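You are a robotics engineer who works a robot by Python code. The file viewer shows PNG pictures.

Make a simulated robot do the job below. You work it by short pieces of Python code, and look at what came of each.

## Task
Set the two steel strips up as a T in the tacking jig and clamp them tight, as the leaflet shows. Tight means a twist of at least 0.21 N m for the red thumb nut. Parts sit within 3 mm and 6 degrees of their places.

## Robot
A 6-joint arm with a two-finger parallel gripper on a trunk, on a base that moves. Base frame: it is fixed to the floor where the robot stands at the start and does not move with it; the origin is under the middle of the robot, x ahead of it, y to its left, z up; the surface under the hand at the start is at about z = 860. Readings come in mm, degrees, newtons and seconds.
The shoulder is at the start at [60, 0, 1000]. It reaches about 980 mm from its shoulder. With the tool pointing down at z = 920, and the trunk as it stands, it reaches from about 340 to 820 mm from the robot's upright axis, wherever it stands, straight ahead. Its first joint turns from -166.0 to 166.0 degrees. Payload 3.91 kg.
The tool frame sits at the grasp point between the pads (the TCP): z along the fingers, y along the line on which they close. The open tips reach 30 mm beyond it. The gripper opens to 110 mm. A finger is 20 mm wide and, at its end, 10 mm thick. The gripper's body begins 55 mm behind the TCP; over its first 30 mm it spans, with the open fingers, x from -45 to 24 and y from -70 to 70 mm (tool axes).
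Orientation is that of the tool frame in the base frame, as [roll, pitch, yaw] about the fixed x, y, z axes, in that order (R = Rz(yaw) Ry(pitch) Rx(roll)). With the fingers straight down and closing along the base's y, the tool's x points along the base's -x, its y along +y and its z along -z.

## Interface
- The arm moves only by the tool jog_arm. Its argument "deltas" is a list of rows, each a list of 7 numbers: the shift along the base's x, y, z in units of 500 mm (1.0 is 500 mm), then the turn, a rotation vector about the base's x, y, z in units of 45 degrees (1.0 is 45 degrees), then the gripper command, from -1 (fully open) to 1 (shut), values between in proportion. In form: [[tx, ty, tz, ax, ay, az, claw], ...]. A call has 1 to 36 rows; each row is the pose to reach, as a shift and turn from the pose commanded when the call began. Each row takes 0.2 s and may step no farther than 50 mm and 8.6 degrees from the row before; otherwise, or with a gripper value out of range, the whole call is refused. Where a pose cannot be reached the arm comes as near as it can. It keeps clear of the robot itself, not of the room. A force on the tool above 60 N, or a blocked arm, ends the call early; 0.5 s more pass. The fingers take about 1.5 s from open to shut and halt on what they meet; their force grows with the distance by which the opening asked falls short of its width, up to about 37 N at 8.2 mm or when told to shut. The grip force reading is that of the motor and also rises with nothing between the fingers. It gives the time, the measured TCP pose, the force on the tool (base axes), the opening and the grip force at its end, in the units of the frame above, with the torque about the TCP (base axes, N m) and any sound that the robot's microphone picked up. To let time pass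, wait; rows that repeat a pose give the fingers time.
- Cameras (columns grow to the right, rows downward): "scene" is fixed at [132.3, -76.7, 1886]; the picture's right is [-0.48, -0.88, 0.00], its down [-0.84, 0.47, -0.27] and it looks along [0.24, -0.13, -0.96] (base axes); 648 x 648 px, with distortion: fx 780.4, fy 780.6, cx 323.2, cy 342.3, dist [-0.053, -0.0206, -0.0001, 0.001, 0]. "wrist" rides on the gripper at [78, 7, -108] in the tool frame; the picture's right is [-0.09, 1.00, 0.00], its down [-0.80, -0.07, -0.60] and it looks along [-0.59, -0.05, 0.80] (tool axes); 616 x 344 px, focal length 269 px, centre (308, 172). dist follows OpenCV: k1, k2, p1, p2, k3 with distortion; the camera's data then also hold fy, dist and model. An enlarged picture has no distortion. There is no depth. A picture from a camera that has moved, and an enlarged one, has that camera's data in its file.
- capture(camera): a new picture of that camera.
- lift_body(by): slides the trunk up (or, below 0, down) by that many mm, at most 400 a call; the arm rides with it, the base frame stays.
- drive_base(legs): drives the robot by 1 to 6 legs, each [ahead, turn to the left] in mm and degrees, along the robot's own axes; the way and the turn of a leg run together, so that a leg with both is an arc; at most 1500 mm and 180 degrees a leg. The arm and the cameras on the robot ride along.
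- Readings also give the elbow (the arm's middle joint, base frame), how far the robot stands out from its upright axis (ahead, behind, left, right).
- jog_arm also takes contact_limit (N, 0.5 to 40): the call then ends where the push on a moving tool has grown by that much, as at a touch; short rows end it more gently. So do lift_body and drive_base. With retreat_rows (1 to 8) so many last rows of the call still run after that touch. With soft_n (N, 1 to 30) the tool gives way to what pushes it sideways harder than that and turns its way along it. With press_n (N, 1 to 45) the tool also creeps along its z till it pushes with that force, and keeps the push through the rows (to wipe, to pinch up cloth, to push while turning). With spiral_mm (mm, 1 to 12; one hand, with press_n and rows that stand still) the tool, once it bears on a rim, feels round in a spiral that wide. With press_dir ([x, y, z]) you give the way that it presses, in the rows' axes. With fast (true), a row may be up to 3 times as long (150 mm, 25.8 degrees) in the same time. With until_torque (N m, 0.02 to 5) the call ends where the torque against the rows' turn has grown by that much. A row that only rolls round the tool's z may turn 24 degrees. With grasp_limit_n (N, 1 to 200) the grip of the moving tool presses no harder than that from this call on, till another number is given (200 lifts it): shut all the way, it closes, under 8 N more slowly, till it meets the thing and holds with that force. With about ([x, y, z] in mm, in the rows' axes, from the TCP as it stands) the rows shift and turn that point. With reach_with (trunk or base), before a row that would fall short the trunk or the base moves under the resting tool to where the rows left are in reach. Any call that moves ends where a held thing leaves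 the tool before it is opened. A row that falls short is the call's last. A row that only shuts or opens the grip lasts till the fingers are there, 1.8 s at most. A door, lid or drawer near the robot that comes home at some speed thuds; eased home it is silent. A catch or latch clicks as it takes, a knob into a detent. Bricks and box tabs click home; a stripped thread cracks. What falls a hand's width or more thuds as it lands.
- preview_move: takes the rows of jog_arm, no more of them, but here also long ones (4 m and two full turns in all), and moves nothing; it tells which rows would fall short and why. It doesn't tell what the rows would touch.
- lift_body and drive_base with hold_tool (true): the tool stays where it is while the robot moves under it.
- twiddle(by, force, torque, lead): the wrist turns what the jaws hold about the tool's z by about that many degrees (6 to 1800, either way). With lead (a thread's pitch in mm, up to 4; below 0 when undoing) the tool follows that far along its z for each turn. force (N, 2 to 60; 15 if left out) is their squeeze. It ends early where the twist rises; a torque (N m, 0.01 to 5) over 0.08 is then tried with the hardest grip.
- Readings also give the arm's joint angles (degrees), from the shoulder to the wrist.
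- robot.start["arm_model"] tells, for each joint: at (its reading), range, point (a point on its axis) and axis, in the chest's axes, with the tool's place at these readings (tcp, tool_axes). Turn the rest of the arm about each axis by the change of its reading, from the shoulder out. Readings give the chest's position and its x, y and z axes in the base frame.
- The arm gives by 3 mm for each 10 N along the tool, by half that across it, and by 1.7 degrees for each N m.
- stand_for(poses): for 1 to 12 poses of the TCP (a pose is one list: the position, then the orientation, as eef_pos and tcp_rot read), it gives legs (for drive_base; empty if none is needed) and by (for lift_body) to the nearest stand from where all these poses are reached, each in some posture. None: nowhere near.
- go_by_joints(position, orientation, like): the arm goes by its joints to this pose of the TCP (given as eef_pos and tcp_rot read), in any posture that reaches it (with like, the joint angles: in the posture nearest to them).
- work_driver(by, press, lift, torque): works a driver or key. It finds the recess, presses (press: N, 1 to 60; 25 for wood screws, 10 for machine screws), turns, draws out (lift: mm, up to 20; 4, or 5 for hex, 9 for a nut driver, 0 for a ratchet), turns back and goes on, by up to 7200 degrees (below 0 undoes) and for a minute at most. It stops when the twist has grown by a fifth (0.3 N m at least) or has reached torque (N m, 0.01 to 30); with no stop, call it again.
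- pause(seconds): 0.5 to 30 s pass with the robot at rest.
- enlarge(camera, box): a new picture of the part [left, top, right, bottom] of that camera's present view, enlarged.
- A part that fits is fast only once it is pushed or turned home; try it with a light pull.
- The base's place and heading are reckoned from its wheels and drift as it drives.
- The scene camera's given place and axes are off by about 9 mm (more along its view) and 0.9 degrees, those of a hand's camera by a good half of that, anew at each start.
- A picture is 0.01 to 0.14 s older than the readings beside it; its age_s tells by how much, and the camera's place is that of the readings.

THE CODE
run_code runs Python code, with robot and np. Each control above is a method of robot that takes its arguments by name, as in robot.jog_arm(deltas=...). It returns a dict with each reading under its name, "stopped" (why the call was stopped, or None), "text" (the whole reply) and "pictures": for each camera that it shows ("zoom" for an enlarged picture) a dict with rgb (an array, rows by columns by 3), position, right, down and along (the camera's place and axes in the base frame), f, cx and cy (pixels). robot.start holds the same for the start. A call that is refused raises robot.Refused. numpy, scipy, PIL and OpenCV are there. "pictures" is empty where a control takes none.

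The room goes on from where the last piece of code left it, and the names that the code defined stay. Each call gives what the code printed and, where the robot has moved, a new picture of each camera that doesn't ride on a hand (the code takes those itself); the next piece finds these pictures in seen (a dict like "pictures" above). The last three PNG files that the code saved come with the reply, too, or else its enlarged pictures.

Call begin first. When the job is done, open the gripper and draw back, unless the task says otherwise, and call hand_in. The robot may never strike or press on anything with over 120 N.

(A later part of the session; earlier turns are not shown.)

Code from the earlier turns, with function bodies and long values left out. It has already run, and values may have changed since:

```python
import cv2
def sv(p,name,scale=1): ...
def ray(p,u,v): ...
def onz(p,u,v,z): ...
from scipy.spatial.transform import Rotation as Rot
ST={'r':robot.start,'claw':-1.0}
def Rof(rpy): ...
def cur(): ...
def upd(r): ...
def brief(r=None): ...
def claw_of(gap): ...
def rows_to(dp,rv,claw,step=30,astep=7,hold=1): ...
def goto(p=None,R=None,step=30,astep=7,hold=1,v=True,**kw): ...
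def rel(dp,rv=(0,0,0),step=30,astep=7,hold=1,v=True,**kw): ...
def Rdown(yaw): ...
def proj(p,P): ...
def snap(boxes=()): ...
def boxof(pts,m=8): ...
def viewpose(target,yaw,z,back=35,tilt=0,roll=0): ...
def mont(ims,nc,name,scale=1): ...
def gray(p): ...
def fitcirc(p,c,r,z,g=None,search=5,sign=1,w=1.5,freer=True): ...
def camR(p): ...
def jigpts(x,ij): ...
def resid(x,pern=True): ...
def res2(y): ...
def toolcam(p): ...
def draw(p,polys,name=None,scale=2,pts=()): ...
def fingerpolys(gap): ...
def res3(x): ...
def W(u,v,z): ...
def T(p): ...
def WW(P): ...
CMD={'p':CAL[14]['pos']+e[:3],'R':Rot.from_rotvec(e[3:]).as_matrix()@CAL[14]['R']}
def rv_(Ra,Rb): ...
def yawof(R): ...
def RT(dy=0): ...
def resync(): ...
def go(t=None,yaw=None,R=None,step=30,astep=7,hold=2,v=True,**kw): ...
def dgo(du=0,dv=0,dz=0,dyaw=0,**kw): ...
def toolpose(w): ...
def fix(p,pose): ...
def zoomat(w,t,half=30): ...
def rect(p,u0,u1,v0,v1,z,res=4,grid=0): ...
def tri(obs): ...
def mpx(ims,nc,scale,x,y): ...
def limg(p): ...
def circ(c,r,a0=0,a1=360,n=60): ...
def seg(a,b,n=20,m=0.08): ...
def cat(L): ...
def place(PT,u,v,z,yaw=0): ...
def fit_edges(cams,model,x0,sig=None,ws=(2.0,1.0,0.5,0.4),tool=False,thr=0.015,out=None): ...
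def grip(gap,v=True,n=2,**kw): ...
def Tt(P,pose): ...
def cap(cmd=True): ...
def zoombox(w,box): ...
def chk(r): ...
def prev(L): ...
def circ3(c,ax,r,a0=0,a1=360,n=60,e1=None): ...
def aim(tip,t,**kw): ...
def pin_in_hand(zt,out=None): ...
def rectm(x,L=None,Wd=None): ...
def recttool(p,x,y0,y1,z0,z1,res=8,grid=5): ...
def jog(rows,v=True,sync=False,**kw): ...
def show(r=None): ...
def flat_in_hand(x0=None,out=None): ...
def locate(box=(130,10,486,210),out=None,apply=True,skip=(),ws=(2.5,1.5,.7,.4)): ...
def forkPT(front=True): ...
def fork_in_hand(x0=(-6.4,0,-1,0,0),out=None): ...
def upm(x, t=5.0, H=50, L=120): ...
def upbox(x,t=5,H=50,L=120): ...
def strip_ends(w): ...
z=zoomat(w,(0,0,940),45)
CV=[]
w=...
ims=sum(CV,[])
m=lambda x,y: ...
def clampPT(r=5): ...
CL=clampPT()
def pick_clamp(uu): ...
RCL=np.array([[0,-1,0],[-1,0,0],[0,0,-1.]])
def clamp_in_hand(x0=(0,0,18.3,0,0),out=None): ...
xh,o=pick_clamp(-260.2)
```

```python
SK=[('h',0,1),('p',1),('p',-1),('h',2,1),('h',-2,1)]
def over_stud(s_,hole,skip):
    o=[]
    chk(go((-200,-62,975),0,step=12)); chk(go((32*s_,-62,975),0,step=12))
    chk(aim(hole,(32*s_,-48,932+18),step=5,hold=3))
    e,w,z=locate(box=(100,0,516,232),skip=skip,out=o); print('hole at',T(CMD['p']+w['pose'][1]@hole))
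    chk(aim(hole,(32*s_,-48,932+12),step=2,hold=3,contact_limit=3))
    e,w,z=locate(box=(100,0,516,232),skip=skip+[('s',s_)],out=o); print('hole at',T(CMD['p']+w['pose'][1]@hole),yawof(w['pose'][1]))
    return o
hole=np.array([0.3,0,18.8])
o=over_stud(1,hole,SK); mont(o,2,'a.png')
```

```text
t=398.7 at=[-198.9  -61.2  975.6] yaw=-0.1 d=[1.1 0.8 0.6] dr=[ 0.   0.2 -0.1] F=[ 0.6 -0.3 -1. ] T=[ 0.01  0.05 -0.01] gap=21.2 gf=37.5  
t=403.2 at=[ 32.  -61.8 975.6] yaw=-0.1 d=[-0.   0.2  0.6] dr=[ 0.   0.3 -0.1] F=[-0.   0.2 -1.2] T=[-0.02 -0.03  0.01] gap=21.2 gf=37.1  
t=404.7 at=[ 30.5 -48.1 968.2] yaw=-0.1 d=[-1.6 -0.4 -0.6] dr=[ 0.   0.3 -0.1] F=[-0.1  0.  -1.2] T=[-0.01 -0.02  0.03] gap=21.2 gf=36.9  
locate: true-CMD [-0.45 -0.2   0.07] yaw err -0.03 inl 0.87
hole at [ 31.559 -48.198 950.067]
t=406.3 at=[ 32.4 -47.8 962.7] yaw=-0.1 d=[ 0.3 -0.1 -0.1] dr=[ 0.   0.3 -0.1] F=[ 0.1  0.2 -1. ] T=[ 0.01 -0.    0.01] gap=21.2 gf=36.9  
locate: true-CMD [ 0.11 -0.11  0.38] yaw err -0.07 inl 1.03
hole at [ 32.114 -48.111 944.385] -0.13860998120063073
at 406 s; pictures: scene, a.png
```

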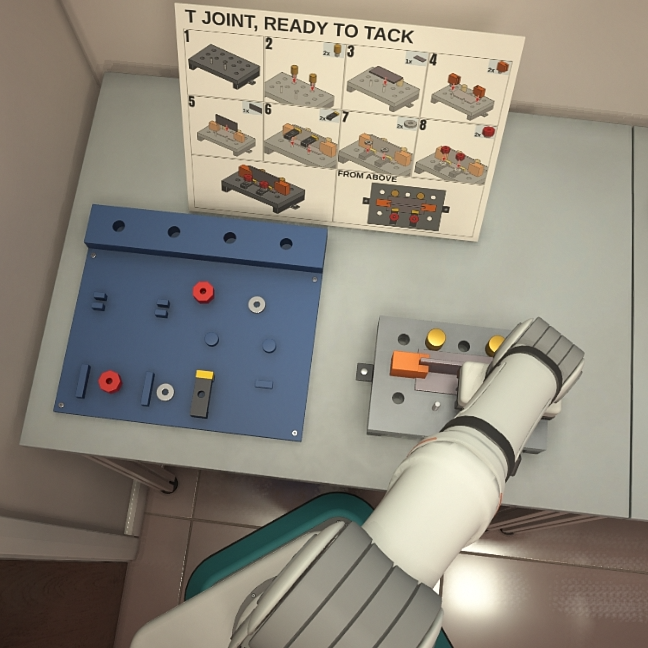

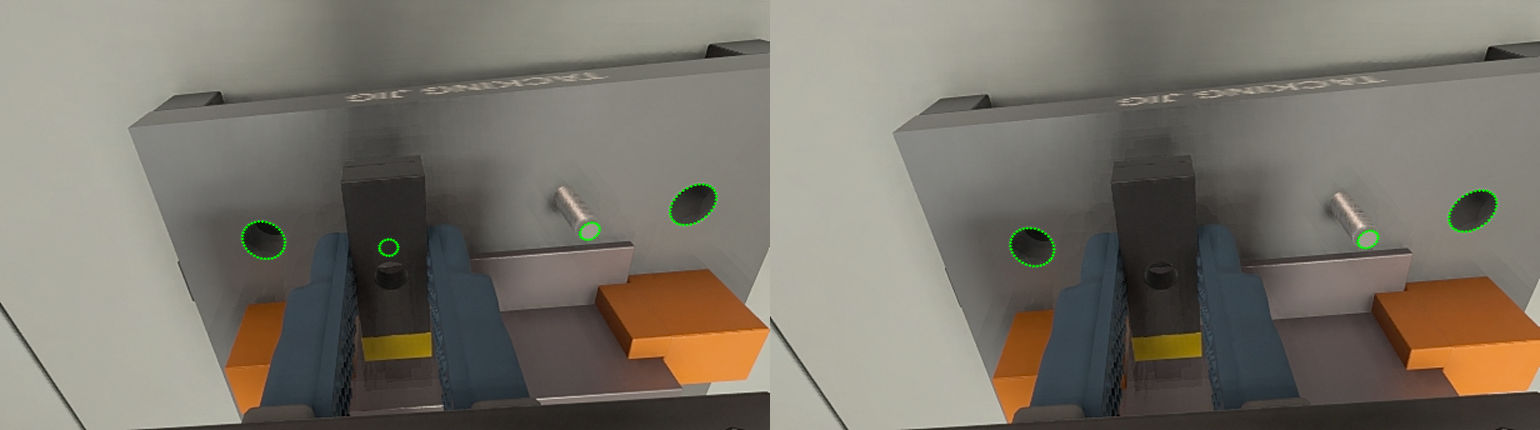

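```python
def seat_clamp(s_,hole,skip):
    o=[]
    r=aim(hole,(32*s_,-48,917),step=1.2,contact_limit=3.5)
    e,w,z=locate(box=(100,0,516,232),skip=skip+[('s',s_)],apply=False); d=T(w['pose'][0]+w['pose'][1]@hole); print('hole at',d)
    o.append(cv2.resize(zoomat(w,(32*s_,-48,919),32)['rgb'],None,fx=1.25,fy=1.25))
    if d[2]<921:
        grip(36); chk(dgo(dz=38,step=8))
        e,w,z=locate(box=(100,0,516,232),skip=skip); z=zoomat(w,(32*s_,-48,919),35)
        print('clamp',fit_edges([z],lambda x:place(CL,*x),[32*s_,-48,919.1,0],sig=[3,3,0.6,3],ws=(1.5,1,.6,.4),out=o))
    return o
o=seat_clamp(1,hole,SK); mont(o,2,'a.png')
```

```text
t=411.6 at=[ 32.9 -48.4 938.2] yaw=-0.1 d=[ 0.8 -0.7 -0. ] dr=[ 0.   0.3 -0.1] F=[-0.1  0.9  0.8] T=[-0.02  0.02  0.02] gap=21.2 gf=37.0 STOP stopped in row 24: the force on the tool changed by as much as was asked; the commanded pose now lies on the row's line, as far along as the tool got 
locate: true-CMD [-0.12  0.11 -0.76] yaw err -0.0 inl 0.96
hole at [ 31.888 -47.894 918.65 ]
t=412.3 at=[ 32.8 -48.4 938. ] yaw=-0.1 d=[ 0.7 -0.7 -0.2] dr=[ 0.   0.3 -0.1] F=[-0.2  0.2  0. ] T=[ 0.02 -0.01 -0.01] gap=36.2 gf=0.2  
t=413.8 at=[ 32.5 -47.5 975.9] yaw=-0.1 d=[ 0.4  0.3 -0.3] dr=[ 0.   0.3 -0.1] F=[-0.3 -0.2  0. ] T=[ 0.   -0.02 -0.01] gap=36.2 gf=0.1  
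locate: true-CMD [-0.3  -0.28 -0.41] yaw err -0.01 inl 0.93
clamp (array([ 31.773, -47.66 , 918.174,  -0.097]), np.float64(0.76))
at 414 s; pictures: scene, a.png
```

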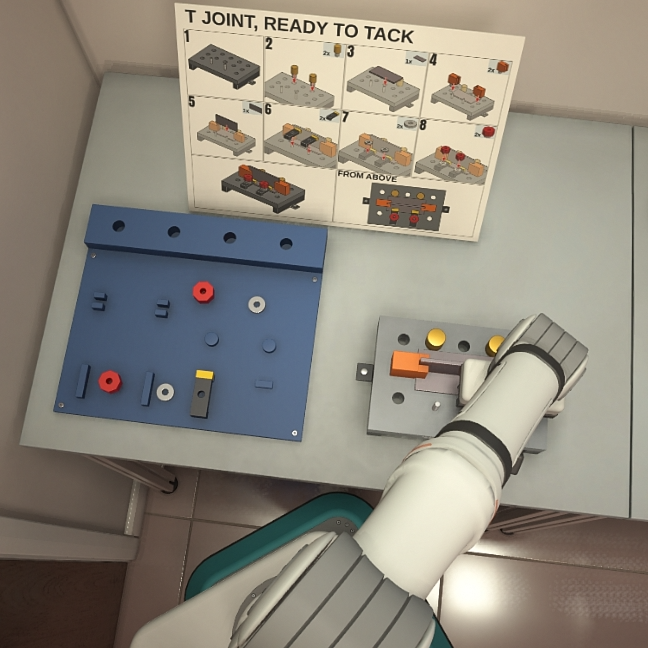

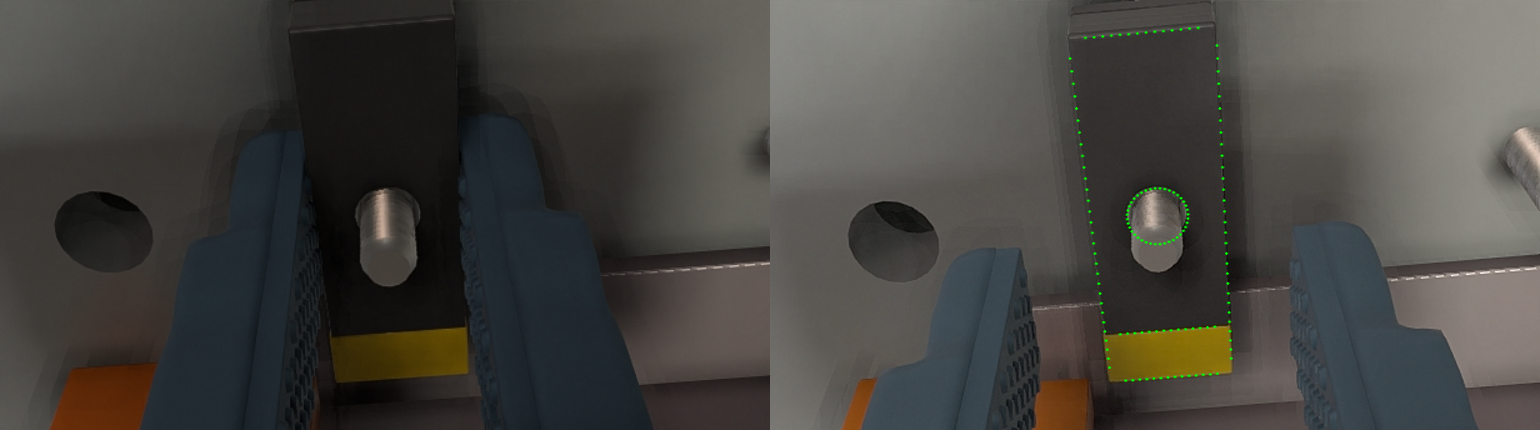

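```python
chk(go((-200,-60,978),0))
xh,o=pick_clamp(-340.2)
hole=np.array([xh[0]+(xh[2]-18.8)*0.64,0,18.8]); print(hole)
o+=over_stud(-1,hole,SK); mont(o,2,'a.png')
```

```text
t=415.9 at=[-199.7  -59.9  976.4] yaw=-0.2 d=[ 0.3  0.1 -1.6] dr=[ 0.   0.1 -0.2] F=[-1.  -0.1  0.3] T=[ 0.01 -0.    0.01] gap=36.2 gf=0.1  
t=417.4 at=[-339.4  -60.2  959.4] yaw=-0.2 d=[ 0.8 -0.4 -0.6] dr=[ 0.   0.2 -0.2] F=[-0.8 -0.2  0.2] T=[ 0.   -0.04  0.01] gap=36.2 gf=0.0  
t=418.7 at=[-340.8  -59.4  923.2] yaw=-0.3 d=[-0.6  0.4 -1.8] dr=[ 0.   0.3 -0.3] F=[ 0.1  0.3 -0.1] T=[0.02 0.03 0.02] gap=36.2 gf=0.0  
[-340.271  -60.244  880.045   -0.074] 0.84
t=420.7 at=[-339.5  -60.4  898.2] yaw=-0.3 d=[ 0.7 -0.1 -0.1] dr=[ 0.   0.3 -0.2] F=[ 0.3 -0.1 -0.2] T=[-0.01  0.   -0.01] gap=36.2 gf=0.0  
t=421.7 at=[-339.7  -60.3  898.1] yaw=-0.3 d=[ 0.6 -0.1 -0.2] dr=[ 0.   0.3 -0.2] F=[-0.  -0.1  0.1] T=[0.02 0.01 0.  ] gap=21.4 gf=37.1  
clamp in hand [-0.352 -0.017 18.402 -0.019 -0.379] 0.8 gap 21.4
t=423.0 at=[-341.5  -59.3  905.7] yaw=-0.3 d=[-1.2  0.9 -0.6] dr=[ 0.   0.3 -0.2] F=[ 0.1  0.2 -0.9] T=[-0.01 -0.03 -0.02] gap=21.4 gf=36.6  
t=424.5 at=[-340.1  -58.8  955.4] yaw=-0.3 d=[ 0.2  1.5 -0.9] dr=[ 0.   0.3 -0.2] F=[ 0.1 -0.1 -0.6] T=[ 0.01 -0.04 -0.01] gap=21.4 gf=36.7  
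clamp in hand [-0.36  -0.02  18.892  0.085 -0.678] 0.71 gap 21.4
[-0.301  0.    18.8  ]
t=427.4 at=[-200.3  -62.3  974.8] yaw=-0.3 d=[-0.3 -0.3 -0.2] dr=[ 0.   0.3 -0.3] F=[ 0.5 -0.1 -1.1] T=[ 0.   -0.02 -0.01] gap=21.4 gf=36.5  
t=430.7 at=[-32.5 -61.6 975.6] yaw=-0.3 d=[-0.5  0.4  0.6] dr=[ 0.   0.3 -0.3] F=[ 0.4 -0.2 -1.7] T=[-0.01 -0.01  0.  ] gap=21.4 gf=36.5  
t=432.2 at=[-32.1 -47.  968.5] yaw=-0.3 d=[-0.2  1.3 -0.3] dr=[ 0.   0.3 -0.3] F=[ 0.   0.1 -1.2] T=[ 0.03 -0.   -0.04] gap=21.4 gf=37.1  
locate: true-CMD [ 0.06  0.09 -0.8 ] yaw err 0.03 inl 0.86
hole at [-31.924 -47.915 949.195]
t=433.6 at=[-31.7 -48.  963.4] yaw=-0.3 d=[0.2 0.3 0.6] dr=[ 0.   0.3 -0.3] F=[-0.4 -0.1 -1.2] T=[-0.    0.02  0.01] gap=21.4 gf=37.1  
locate: true-CMD [0.09 0.04 0.41] yaw err 0.06 inl 1.02
hole at [-31.91  -47.951 944.41 ] -0.14150446613206213
at 434 s; pictures: scene, a.png
```

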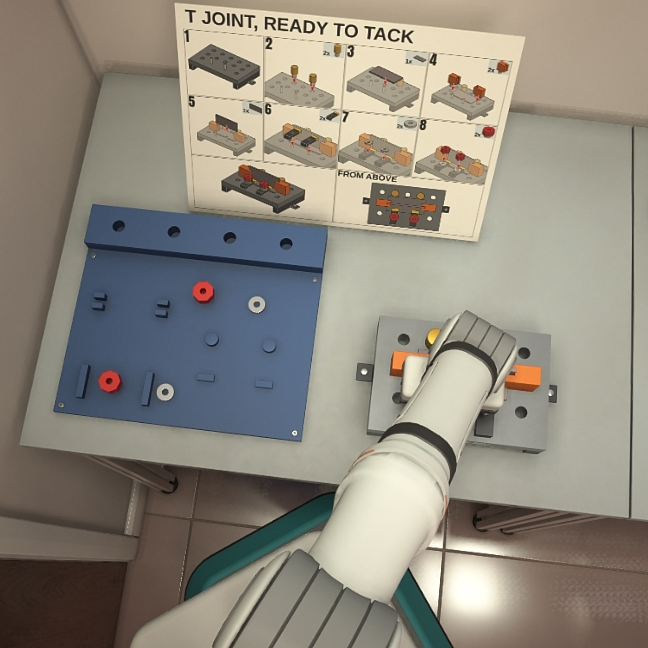

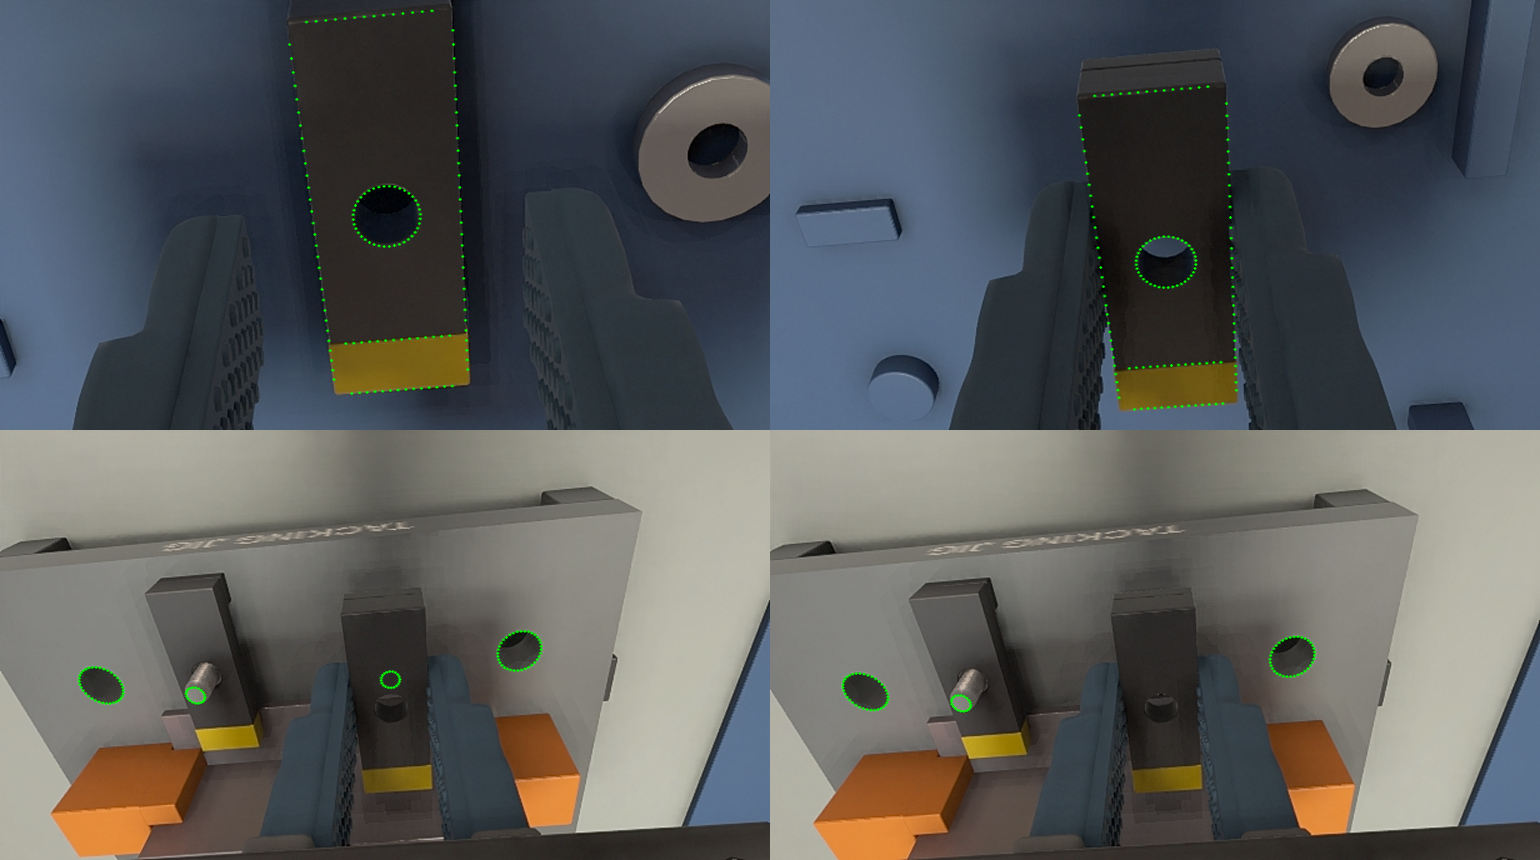

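```python
o=seat_clamp(-1,hole,SK); mont(o,2,'b.png')
chk(go((-200,-60,978),0)); grip(110)
NV={}
for n,t,yw,tg in [('w1a',(-320,65,960),0,[(-285,78,870),(-360,85,880)]),('w1b',(-300,80,960),80,[(-285,78,870),(-360,85,880)]),('w2a',(-428,-70,955),0,[(-390.5,-61,870),(-465,-56,880)]),('w2b',(-405,-58,955),80,[(-390.5,-61,870),(-465,-56,880)])]:
    chk(go(t,yw,hold=3)); w=cap(); NV[n]=[zoomat(w,t_,22) for t_ in tg]
mont(sum(NV.values(),[]),2,'a.png',1.0)
```

```text
t=438.8 at=[-31.7 -48.  936.7] yaw=-0.3 d=[0.2 0.3 0.9] dr=[ 0.   0.3 -0.3] F=[-0.3 -0.2  1.4] T=[ 0.04 -0.02 -0.03] gap=21.4 gf=36.4  
locate: true-CMD [-0.25  0.46  0.96] yaw err 0.06 inl 1.02
hole at [-32.25  -47.523 917.957]
t=439.8 at=[-32.  -47.5 935.1] yaw=-0.3 d=[-0.1  0.8 -0.7] dr=[ 0.   0.3 -0.3] F=[0.3 0.1 0.6] T=[ 0.   -0.04  0.02] gap=36.2 gf=0.0  
t=441.3 at=[-31.7 -47.6 972.9] yaw=-0.3 d=[ 0.2  0.7 -0.9] dr=[ 0.   0.3 -0.3] F=[ 0.1 -0.1  0.2] T=[0.03 0.01 0.  ] gap=36.2 gf=0.0  
locate: true-CMD [ 0.03  0.33 -0.08] yaw err 0.03 inl 0.91
clamp (array([-32.342, -47.417, 918.184,  -0.132]), np.float64(0.8))
t=443.0 at=[-199.5  -60.1  977.5] yaw=-0.2 d=[ 0.5 -0.1 -0.5] dr=[-0.1  0.1 -0.2] F=[-1.1 -0.4 -0.1] T=[0.   0.03 0.02] gap=36.2 gf=0.0  
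t=444.6 at=[-199.9  -59.8  978.9] yaw=-0.2 d=[0.1 0.2 0.9] dr=[-0.1  0.2 -0.2] F=[ 0.2 -0.1  0.1] T=[-0.01  0.02 -0.02] gap=109.7 gf=0.0  
t=446.5 at=[-318.9   65.4  959.3] yaw=-0.2 d=[ 1.1  0.4 -0.7] dr=[-0.1  0.2 -0.2] F=[-0.2  0.7  0. ] T=[-0.02 -0.01  0.01] gap=109.7 gf=0.1  
t=449.6 at=[-298.    80.7  959.5] yaw=79.6 d=[ 2.   0.7 -0.5] dr=[-0.6  0.1 -0.4] F=[-0.1  0.   0.1] T=[-0.01 -0.02  0.  ] gap=109.7 gf=0.0  
t=452.7 at=[-427.7  -69.6  955.9] yaw=-0.1 d=[0.3 0.4 0.9] dr=[ 0.1  0.5 -0.1] F=[-0.2 -0.5 -0.4] T=[ 0.01  0.03 -0.01] gap=109.7 gf=0.1  
t=455.8 at=[-404.5  -58.4  953.8] yaw=79.8 d=[ 0.5 -0.4 -1.2] dr=[-0.4  0.2 -0.2] F=[-0.3  0.1  0.2] T=[0.   0.01 0.02] gap=109.7 gf=0.2
at 456 s; pictures: scene, b.png, a.png
```

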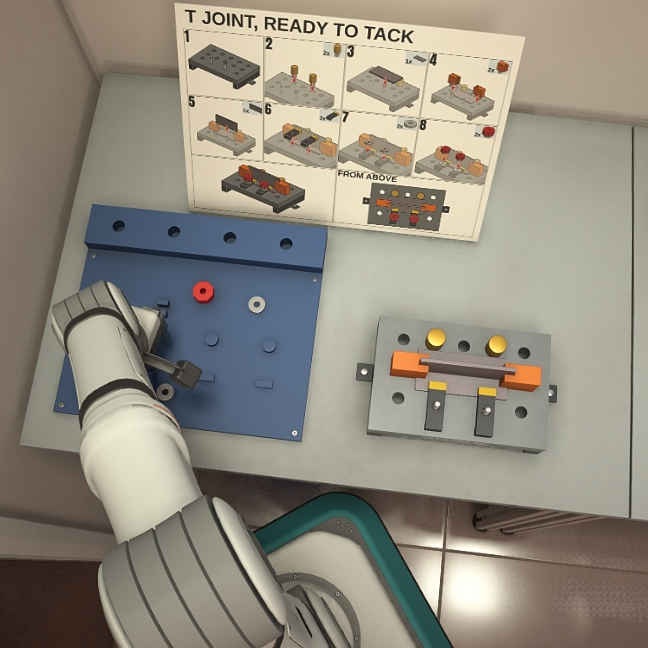

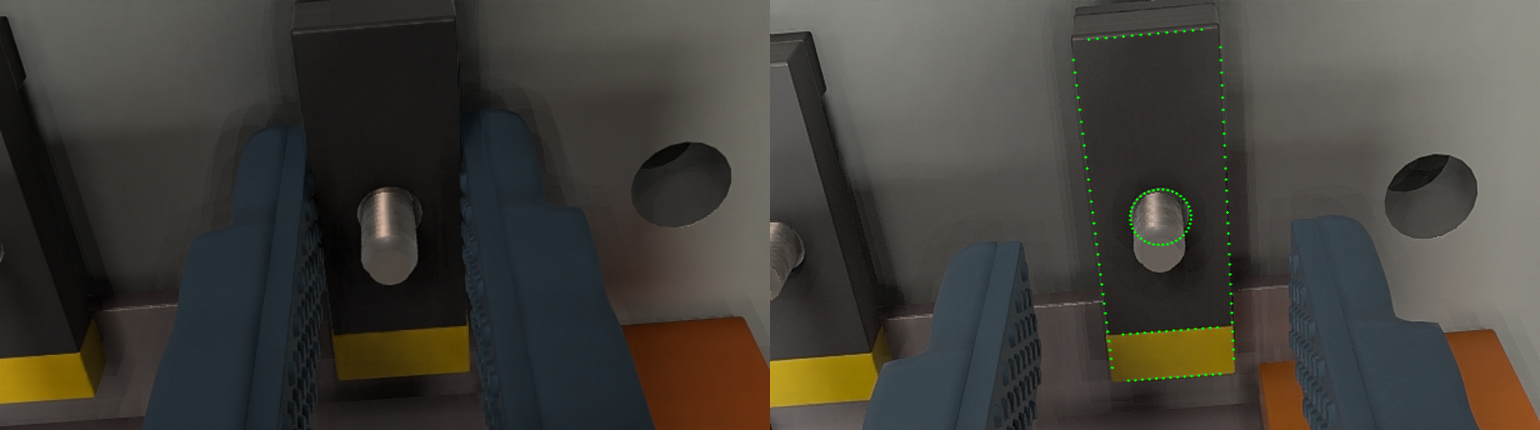

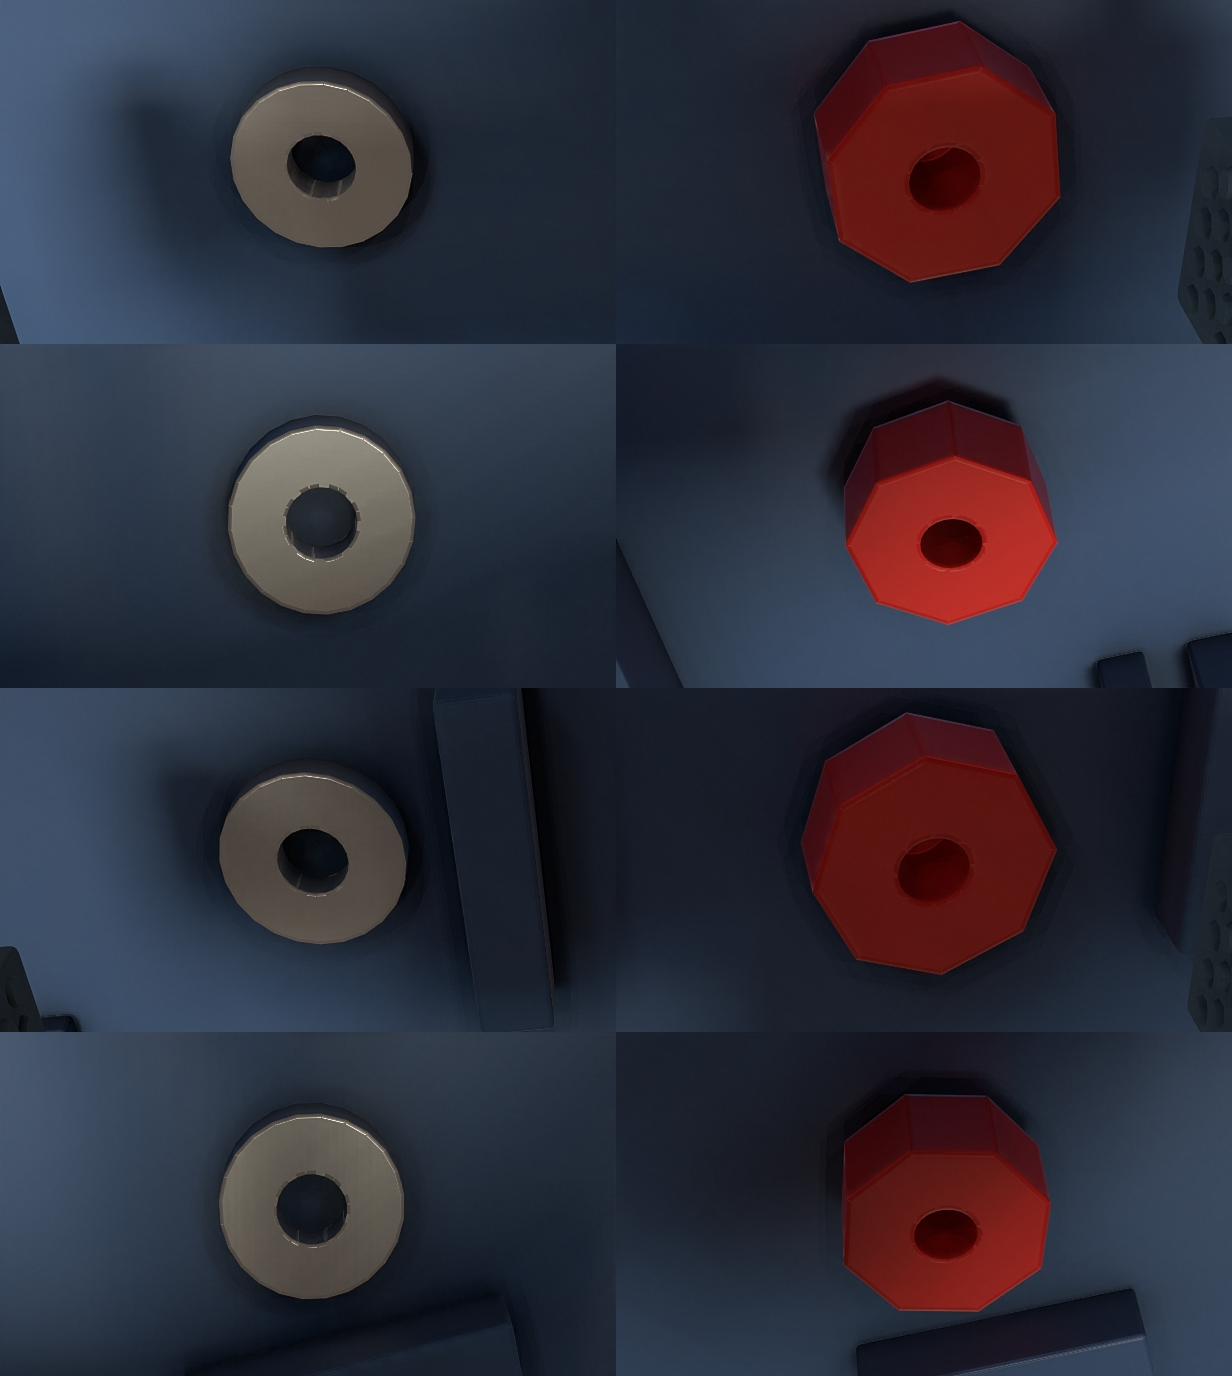

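```python
ims=sum(NV.values(),[]); m=lambda x,y: mpx(ims,2,1.0,x,y)
w1=tri([m(321,165),m(321,523)]); w2=tri([m(312,861),m(312,1209)]); n1=tri([m(945,178),m(952,543)]); n2=tri([m(934,870),m(946,1234)]); print(w1,w2,n1,n2,sep='\n')
o=[]
wm=lambda x:cat([circ(x[:3],x[3]),circ(x[:3],x[4],n=30)])
XW1=fit_edges([NV['w1a'][0],NV['w1b'][0]],wm,[*w1[0],12,4.5],ws=(1,.6,.4),out=o); XW2=fit_edges([NV['w2a'][0],NV['w2b'][0]],wm,[*w2[0],12,4.5],ws=(1,.6,.4),out=o); print(XW1,XW2)
def octa(af,z=0,ks=range(8)):
    r=af/2/np.cos(np.pi/8); c=[(r*np.cos(np.pi/8+k*np.pi/4),r*np.sin(np.pi/8+k*np.pi/4),z) for k in range(9)]
    return cat([seg(c[k],c[k+1],9,.12) for k in ks])
def nm(x,af=28): return place(cat([octa(af),circ([0,0,0],4.2,n=24)]),*x[:4])
def ang(p,q,c):
    d=T(onz(p,q[0],q[1],c[2]))-c; return (np.degrees(np.arctan2(d[1],d[0]))-22.5+22.5)%45-22.5,np.hypot(d[0],d[1])
a1=ang(ims[3],m(948,624)[1:],n1[0]); a2=ang(ims[5],m(1056,850)[1:],n2[0]); print(a1,a2)
XN1=fit_edges([NV['w1a'][1],NV['w1b'][1]],lambda x:nm(x,x[4]),[*n1[0],a1[0],28],ws=(1,.6,.4),out=o); XN2=fit_edges([NV['w2a'][1],NV['w2b'][1]],lambda x:nm(x,x[4]),[*n2[0],a2[0],28],ws=(1,.6,.4),out=o); print(XN1,XN2)
# height of the nut's side: bottom corner under a known top corner
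for top,bot in [((954,457),(948,401)),((982,68),(961,21)),((924,757),(906,712))]:
    p,a_,b_=m(*top); P=onz(p,a_,b_,XN1[0][2]); p,a_,b_=m(*bot); oo,d=ray(p,a_,b_); s=((P-oo)[:2]@d[:2])/(d[:2]@d[:2]); print('side bottom z',(oo+s*d)[2])
mont([o[0],o[1],o[4],o[5],o[6],o[7]],2,'a.png',0.8)
```

```text
(array([-286.2 ,   77.  ,  869.61]), array([0.19, 0.19]))
(array([-390.94,  -61.12,  870.2 ]), array([0.06, 0.06]))
(array([-360.76,   81.93,  886.91]), array([0.29, 0.29]))
(array([-464.71,  -58.6 ,  887.2 ]), array([0.02, 0.02]))
(array([-286.297,   77.212,  869.992,   12.005,    4.529]), np.float64(0.66)) (array([-390.999,  -61.032,  870.087,   11.995,    4.539]), np.float64(0.97))
(np.float64(7.957574751249723), np.float64(14.755404142858138)) (np.float64(-17.240112232916886), np.float64(14.853838940599331))
(array([-360.688,   82.119,  886.977,    7.982,   28.08 ]), np.float64(0.6)) (array([-464.596,  -58.625,  887.426,  -16.61 ,   27.779]), np.float64(0.81))
side bottom z 872.9110015243331
side bottom z 872.8463329156541
side bottom z 873.0383258561437
at 456 s; pictures: a.png
```

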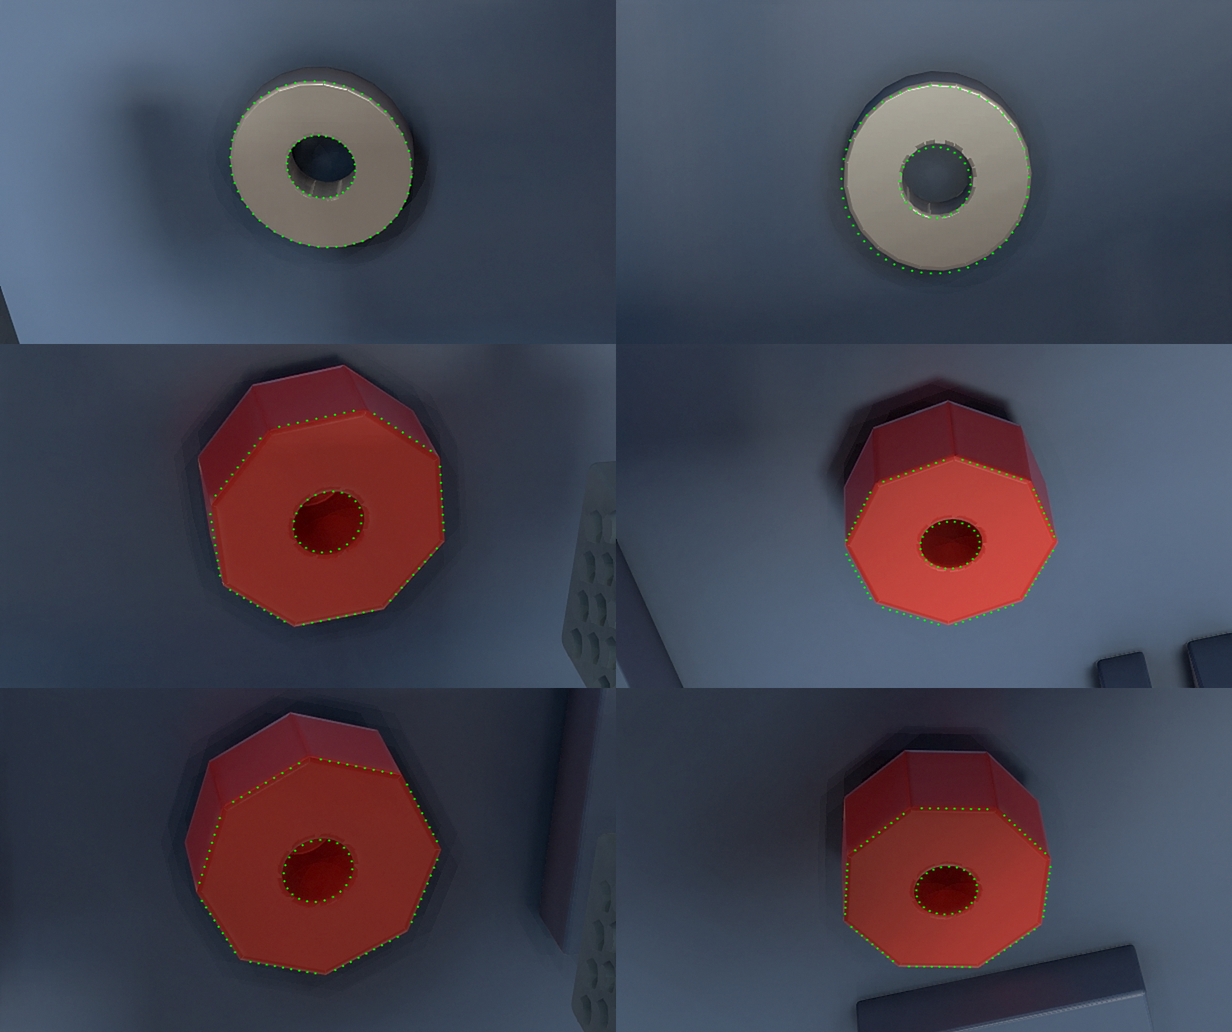

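```python
WM=cat([circ([0,0,0],12,n=60),circ([0,0,0],4.53,n=36)])
def washer_in_hand(x0=(0,0,26),out=None):
    w=cap(); z=zoombox(w,[250,100,366,165])
    P=cat([circ([0,0,0],12,-60,60,24),circ([0,0,0],12,120,240,24),circ([0,0,0],4.53,n=36)])
    x,inl=fit_edges([z],lambda x:(P[0]+x,P[1]),x0,sig=[2,1,.15],tool=True,ws=(1.5,1,.5,.3),out=out); print('washer in hand',x,inl,'gap',ST['r']['finger_gap']); return x
def pick_washer(c,yaw):
    o=[]; grip(36)
    chk(go((*c,955),yaw)); chk(go((*c,912),yaw,step=12,hold=3))
    w=cap(); z=zoomat(w,(*c,870),22)
    x,inl=fit_edges([z],lambda x:place(WM,*x),[*c,870.1],sig=[3,3,0.1],ws=(2,1,.6,.4),out=o); print(x,inl)
    chk(go((x[0],x[1],899),step=4,contact_limit=3))
    r=dgo(dz=-6,step=0.5,contact_limit=2.5)
    dgo(dz=0.5); grip(0); xh=washer_in_hand(out=o)
    chk(dgo(dz=6,step=2)); chk(dgo(dz=45,step=10)); xh=washer_in_hand(xh,out=o)
    return xh,o
xh,o=pick_washer((-391,-61),90); mont(o,2,'a.png')
```

```text
t=457.4 at=[-404.7  -58.3  953.9] yaw=79.7 d=[ 0.3 -0.3 -1.1] dr=[-0.5  0.1 -0.3] F=[-0.  -0.1 -0. ] T=[ 0.02 -0.02 -0.03] gap=36.3 gf=0.2  
t=458.3 at=[-390.7  -60.6  954.9] yaw=89.8 d=[ 0.3  0.4 -0.1] dr=[-0.5  0.1 -0.2] F=[ 0.6 -0.   0. ] T=[-0.01 -0.02  0.  ] gap=36.3 gf=0.0  
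t=459.8 at=[-389.2  -60.3  912. ] yaw=89.7 d=[1.8 0.7 0. ] dr=[-0.4  0.1 -0.3] F=[0.3 0.2 0.4] T=[-0.   -0.01  0.02] gap=36.3 gf=0.0  
[-391.265  -61.096  870.187] 0.99
t=461.2 at=[-391.   -60.7  898.4] yaw=89.7 d=[ 0.2  0.4 -0.6] dr=[-0.4  0.1 -0.3] F=[-0.4  0.1 -0.1] T=[-0.02 -0.01 -0.03] gap=36.3 gf=0.0  
t=463.5 at=[-391.4  -60.   895.3] yaw=89.7 d=[-0.1  1.1  0. ] dr=[-0.4  0.1 -0.3] F=[-0.1 -0.4  1.6] T=[ 0.04 -0.02 -0.01] gap=36.3 gf=0.0 STOP stopped in row 9: the force on the tool changed by as much as was asked; the commanded pose now lies on the row's line, as far along as the tool got 
t=464.1 at=[-391.4  -60.   895.3] yaw=89.7 d=[-0.1  1.1 -0.5] dr=[-0.4  0.1 -0.3] F=[0.  0.2 0.9] T=[ 0.04 -0.01  0.03] gap=36.3 gf=0.0  
t=465.1 at=[-390.7  -60.3  897.3] yaw=89.7 d=[0.5 0.8 1.5] dr=[-0.4  0.1 -0.3] F=[0.5 0.2 0.2] T=[-0.01 -0.01 -0.01] gap=22.5 gf=37.1  
washer in hand [ 0.303 -0.018 27.064] 0.96 gap 22.5
t=466.2 at=[-391.8  -60.8  901.8] yaw=89.7 d=[-0.6  0.3  0. ] dr=[-0.4  0.1 -0.3] F=[ 0.3 -0.3 -0.4] T=[ 0.02 -0.01 -0.01] gap=22.5 gf=37.1  
t=467.7 at=[-390.4  -60.5  948. ] yaw=89.7 d=[0.8 0.6 1.2] dr=[-0.4  0.1 -0.3] F=[-0.3 -0.2  0.1] T=[-0.01  0.    0.01] gap=22.5 gf=37.2  
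washer in hand [ 0.243 -0.047 27.182] 0.87 gap 22.5
at 468 s; pictures: scene, a.png
```

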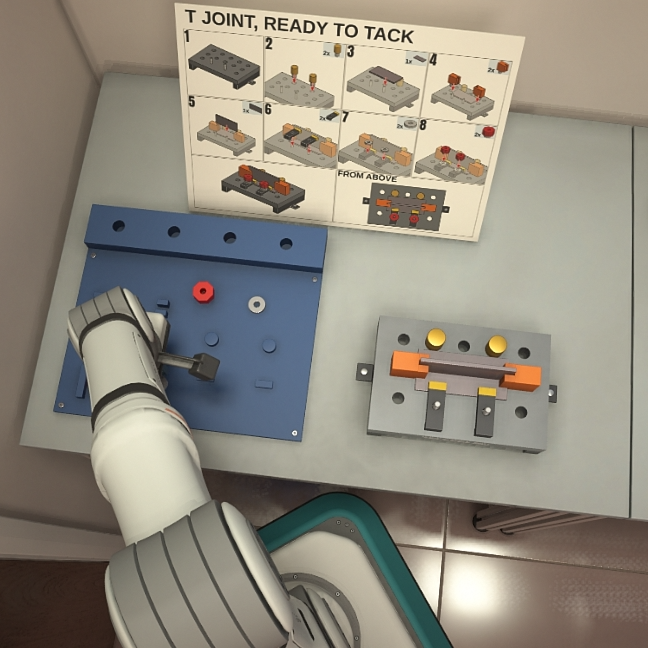

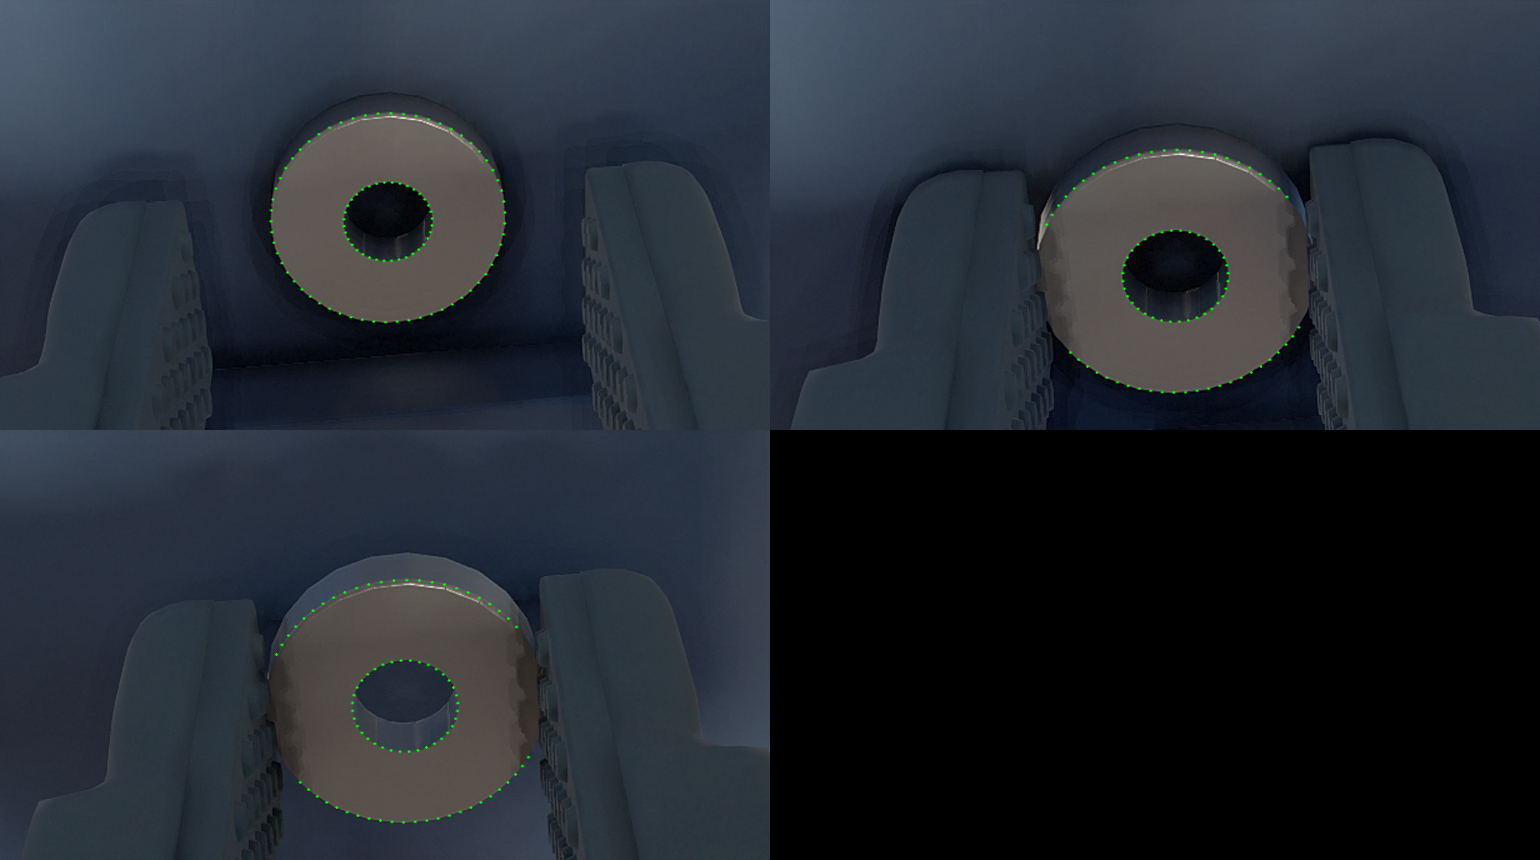

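```python
def washer_over(s_,xh):
    o=[]
    chk(go((32*s_,-55,972),0,step=12)); xh=washer_in_hand(xh)
    hole=np.array([xh[0]+(xh[2]-26.7)*0.6,xh[1],26.7]); print(hole)
    chk(aim(hole,(32*s_,-48,932+10),step=3,hold=3))
    e,w,z=locate(box=(100,0,516,232),skip=SK+[('s',s_)]); print('hole at',T(CMD['p']+w['pose'][1]@hole))
    chk(aim(hole,(32*s_,-48,932+6.5),step=1.5,hold=3,contact_limit=3))
    e,w,z=locate(box=(100,0,516,232),skip=SK+[('s',s_)],out=o); print('hole at',T(CMD['p']+w['pose'][1]@hole))
    washer_in_hand(xh,out=o)
    return hole,o
chk(go((-200,-55,970),0,step=10,astep=5))
hole,o=washer_over(1,xh); mont(o,2,'a.png')
```

```text
t=472.2 at=[-200.1  -55.5  971.8] yaw=-0.2 d=[-0.1 -0.5  1.8] dr=[-0.   0.  -0.2] F=[ 0.4  0.  -0.3] T=[-0.02 -0.01  0.  ] gap=22.5 gf=37.0  
t=476.7 at=[ 33.9 -55.4 971.8] yaw=-0.1 d=[ 1.9 -0.4 -0.2] dr=[ 0.   0.2 -0.1] F=[ 0.6 -0.  -0.2] T=[ 0.01 -0.01 -0.01] gap=22.5 gf=36.5  
washer in hand [-0.034 -0.01  27.635] 0.93 gap 22.5
[ 0.527 -0.01  26.7  ]
t=478.0 at=[ 32.6 -47.8 969.9] yaw=-0.1 d=[ 0.5 -0.3  1.2] dr=[ 0.   0.2 -0.1] F=[-0.1 -0.  -0. ] T=[-0.02 -0.01 -0.02] gap=22.5 gf=38.1  
locate: true-CMD [-0.13 -0.37  0.77] yaw err -0.01 inl 1.02
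hole at [ 31.866 -48.382 942.775]
t=479.4 at=[ 32.  -46.7 965.5] yaw=-0.1 d=[-0.1  0.7  0.3] dr=[ 0.   0.2 -0.1] F=[ 0.  -0.2 -0.3] T=[ 0.02 -0.04 -0.03] gap=22.5 gf=37.9  
locate: true-CMD [-0.39  0.64  0.29] yaw err -0.03 inl 1.01
hole at [ 31.624 -47.398 938.79 ]
washer in hand [-0.057 -0.028 27.614] 0.87 gap 22.5
at 479 s; pictures: scene, a.png
```

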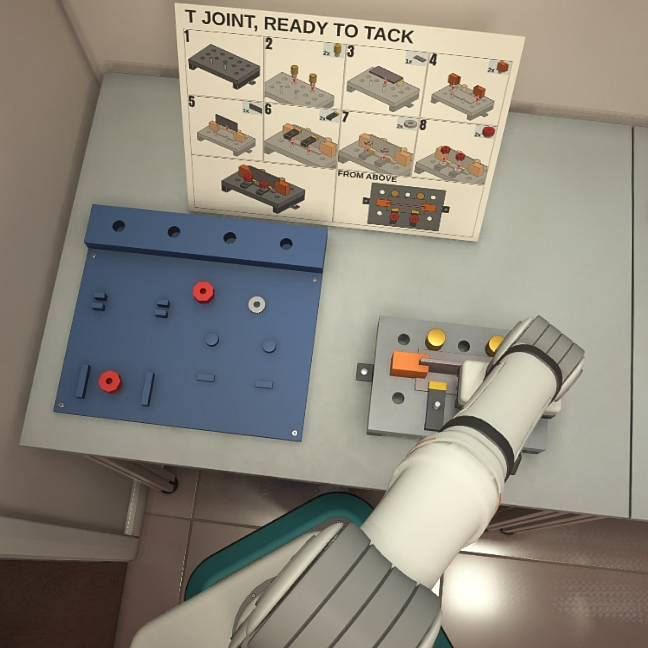

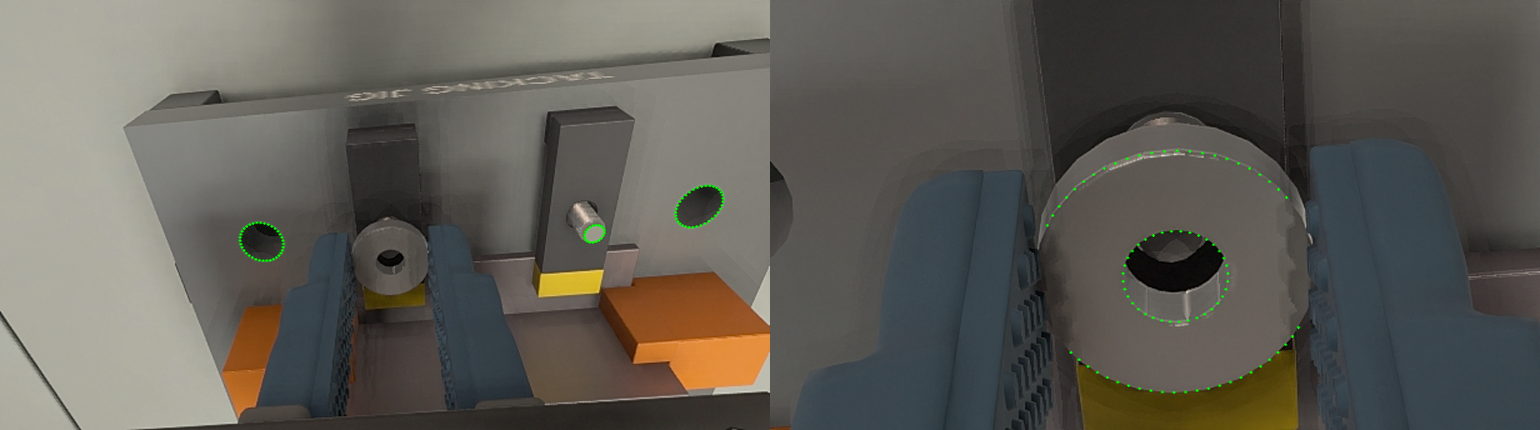

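```python
def seat_washer(s_,hole):
    o=[]; d=T(CMD['p']+cur()[1]@hole); t=np.array([32*s_,-48.]); t=t+0.25*(d[:2]-t)
    chk(aim(hole,(*t,937.8),step=1,contact_limit=2.5))
    r=aim(hole,(*t,922),step=0.8,contact_limit=3)
    e,w,z=locate(box=(100,0,516,232),skip=SK+[('s',s_)],apply=False); d=T(w['pose'][0]+w['pose'][1]@hole); print('hole at',d)
    washer_in_hand(out=o)
    if d[2]<926.5:
        grip(36); chk(dgo(dz=26,step=8))
        e,w,z=locate(box=(100,0,516,232),skip=SK); z=zoomat(w,(32*s_,-48,919),35)
        print('washer',fit_edges([z],lambda x:circ(x,12),[32*s_,-48,924],sig=[1,.3,2],ws=(1.5,1,.6,.4),out=o))
    return o
o=seat_washer(1,hole); mont(o,2,'a.png')
```

```text
t=480.4 at=[ 33.3 -47.9 963.6] yaw=-0.1 d=[ 1.3 -0.6 -0.9] dr=[ 0.   0.2 -0.1] F=[0.3 0.3 0.2] T=[0.01 0.03 0.01] gap=22.5 gf=37.2  
t=484.6 at=[ 32.4 -47.5 951.6] yaw=-0.1 d=[ 0.4 -0.2  0. ] dr=[ 0.   0.3 -0.1] F=[-0.6  0.5  0.8] T=[-0.01  0.03  0.05] gap=22.5 gf=36.9 STOP stopped in row 19: the force on the tool changed by as much as was asked; the commanded pose now lies on the row's line, as far along as the tool got 
locate: true-CMD [ 0.73 -0.22 -0.48] yaw err 0.01 inl 1.04
hole at [ 32.605 -48.039 924.416]
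washer in hand [ 0.566 -0.016 26.661] 0.83 gap 22.5
t=485.6 at=[ 32.4 -47.5 951.4] yaw=-0.1 d=[ 0.4 -0.2 -0.2] dr=[ 0.   0.3 -0.1] F=[-0.  -0.   0.4] T=[-0.01 -0.01  0.  ] gap=35.5 gf=0.0  
t=486.9 at=[ 33.5 -48.2 976.2] yaw=-0.1 d=[ 1.5 -0.9 -1.4] dr=[ 0.   0.3 -0.1] F=[ 0.1 -0.3 -0. ] T=[ 0.01 -0.02  0.  ] gap=35.5 gf=0.0  
locate: true-CMD [ 0.71 -0.34 -1.03] yaw err -0.02 inl 0.96
washer (array([ 32.596, -47.919, 924.18 ]), np.float64(1.0))
at 487 s; pictures: scene, a.png
```

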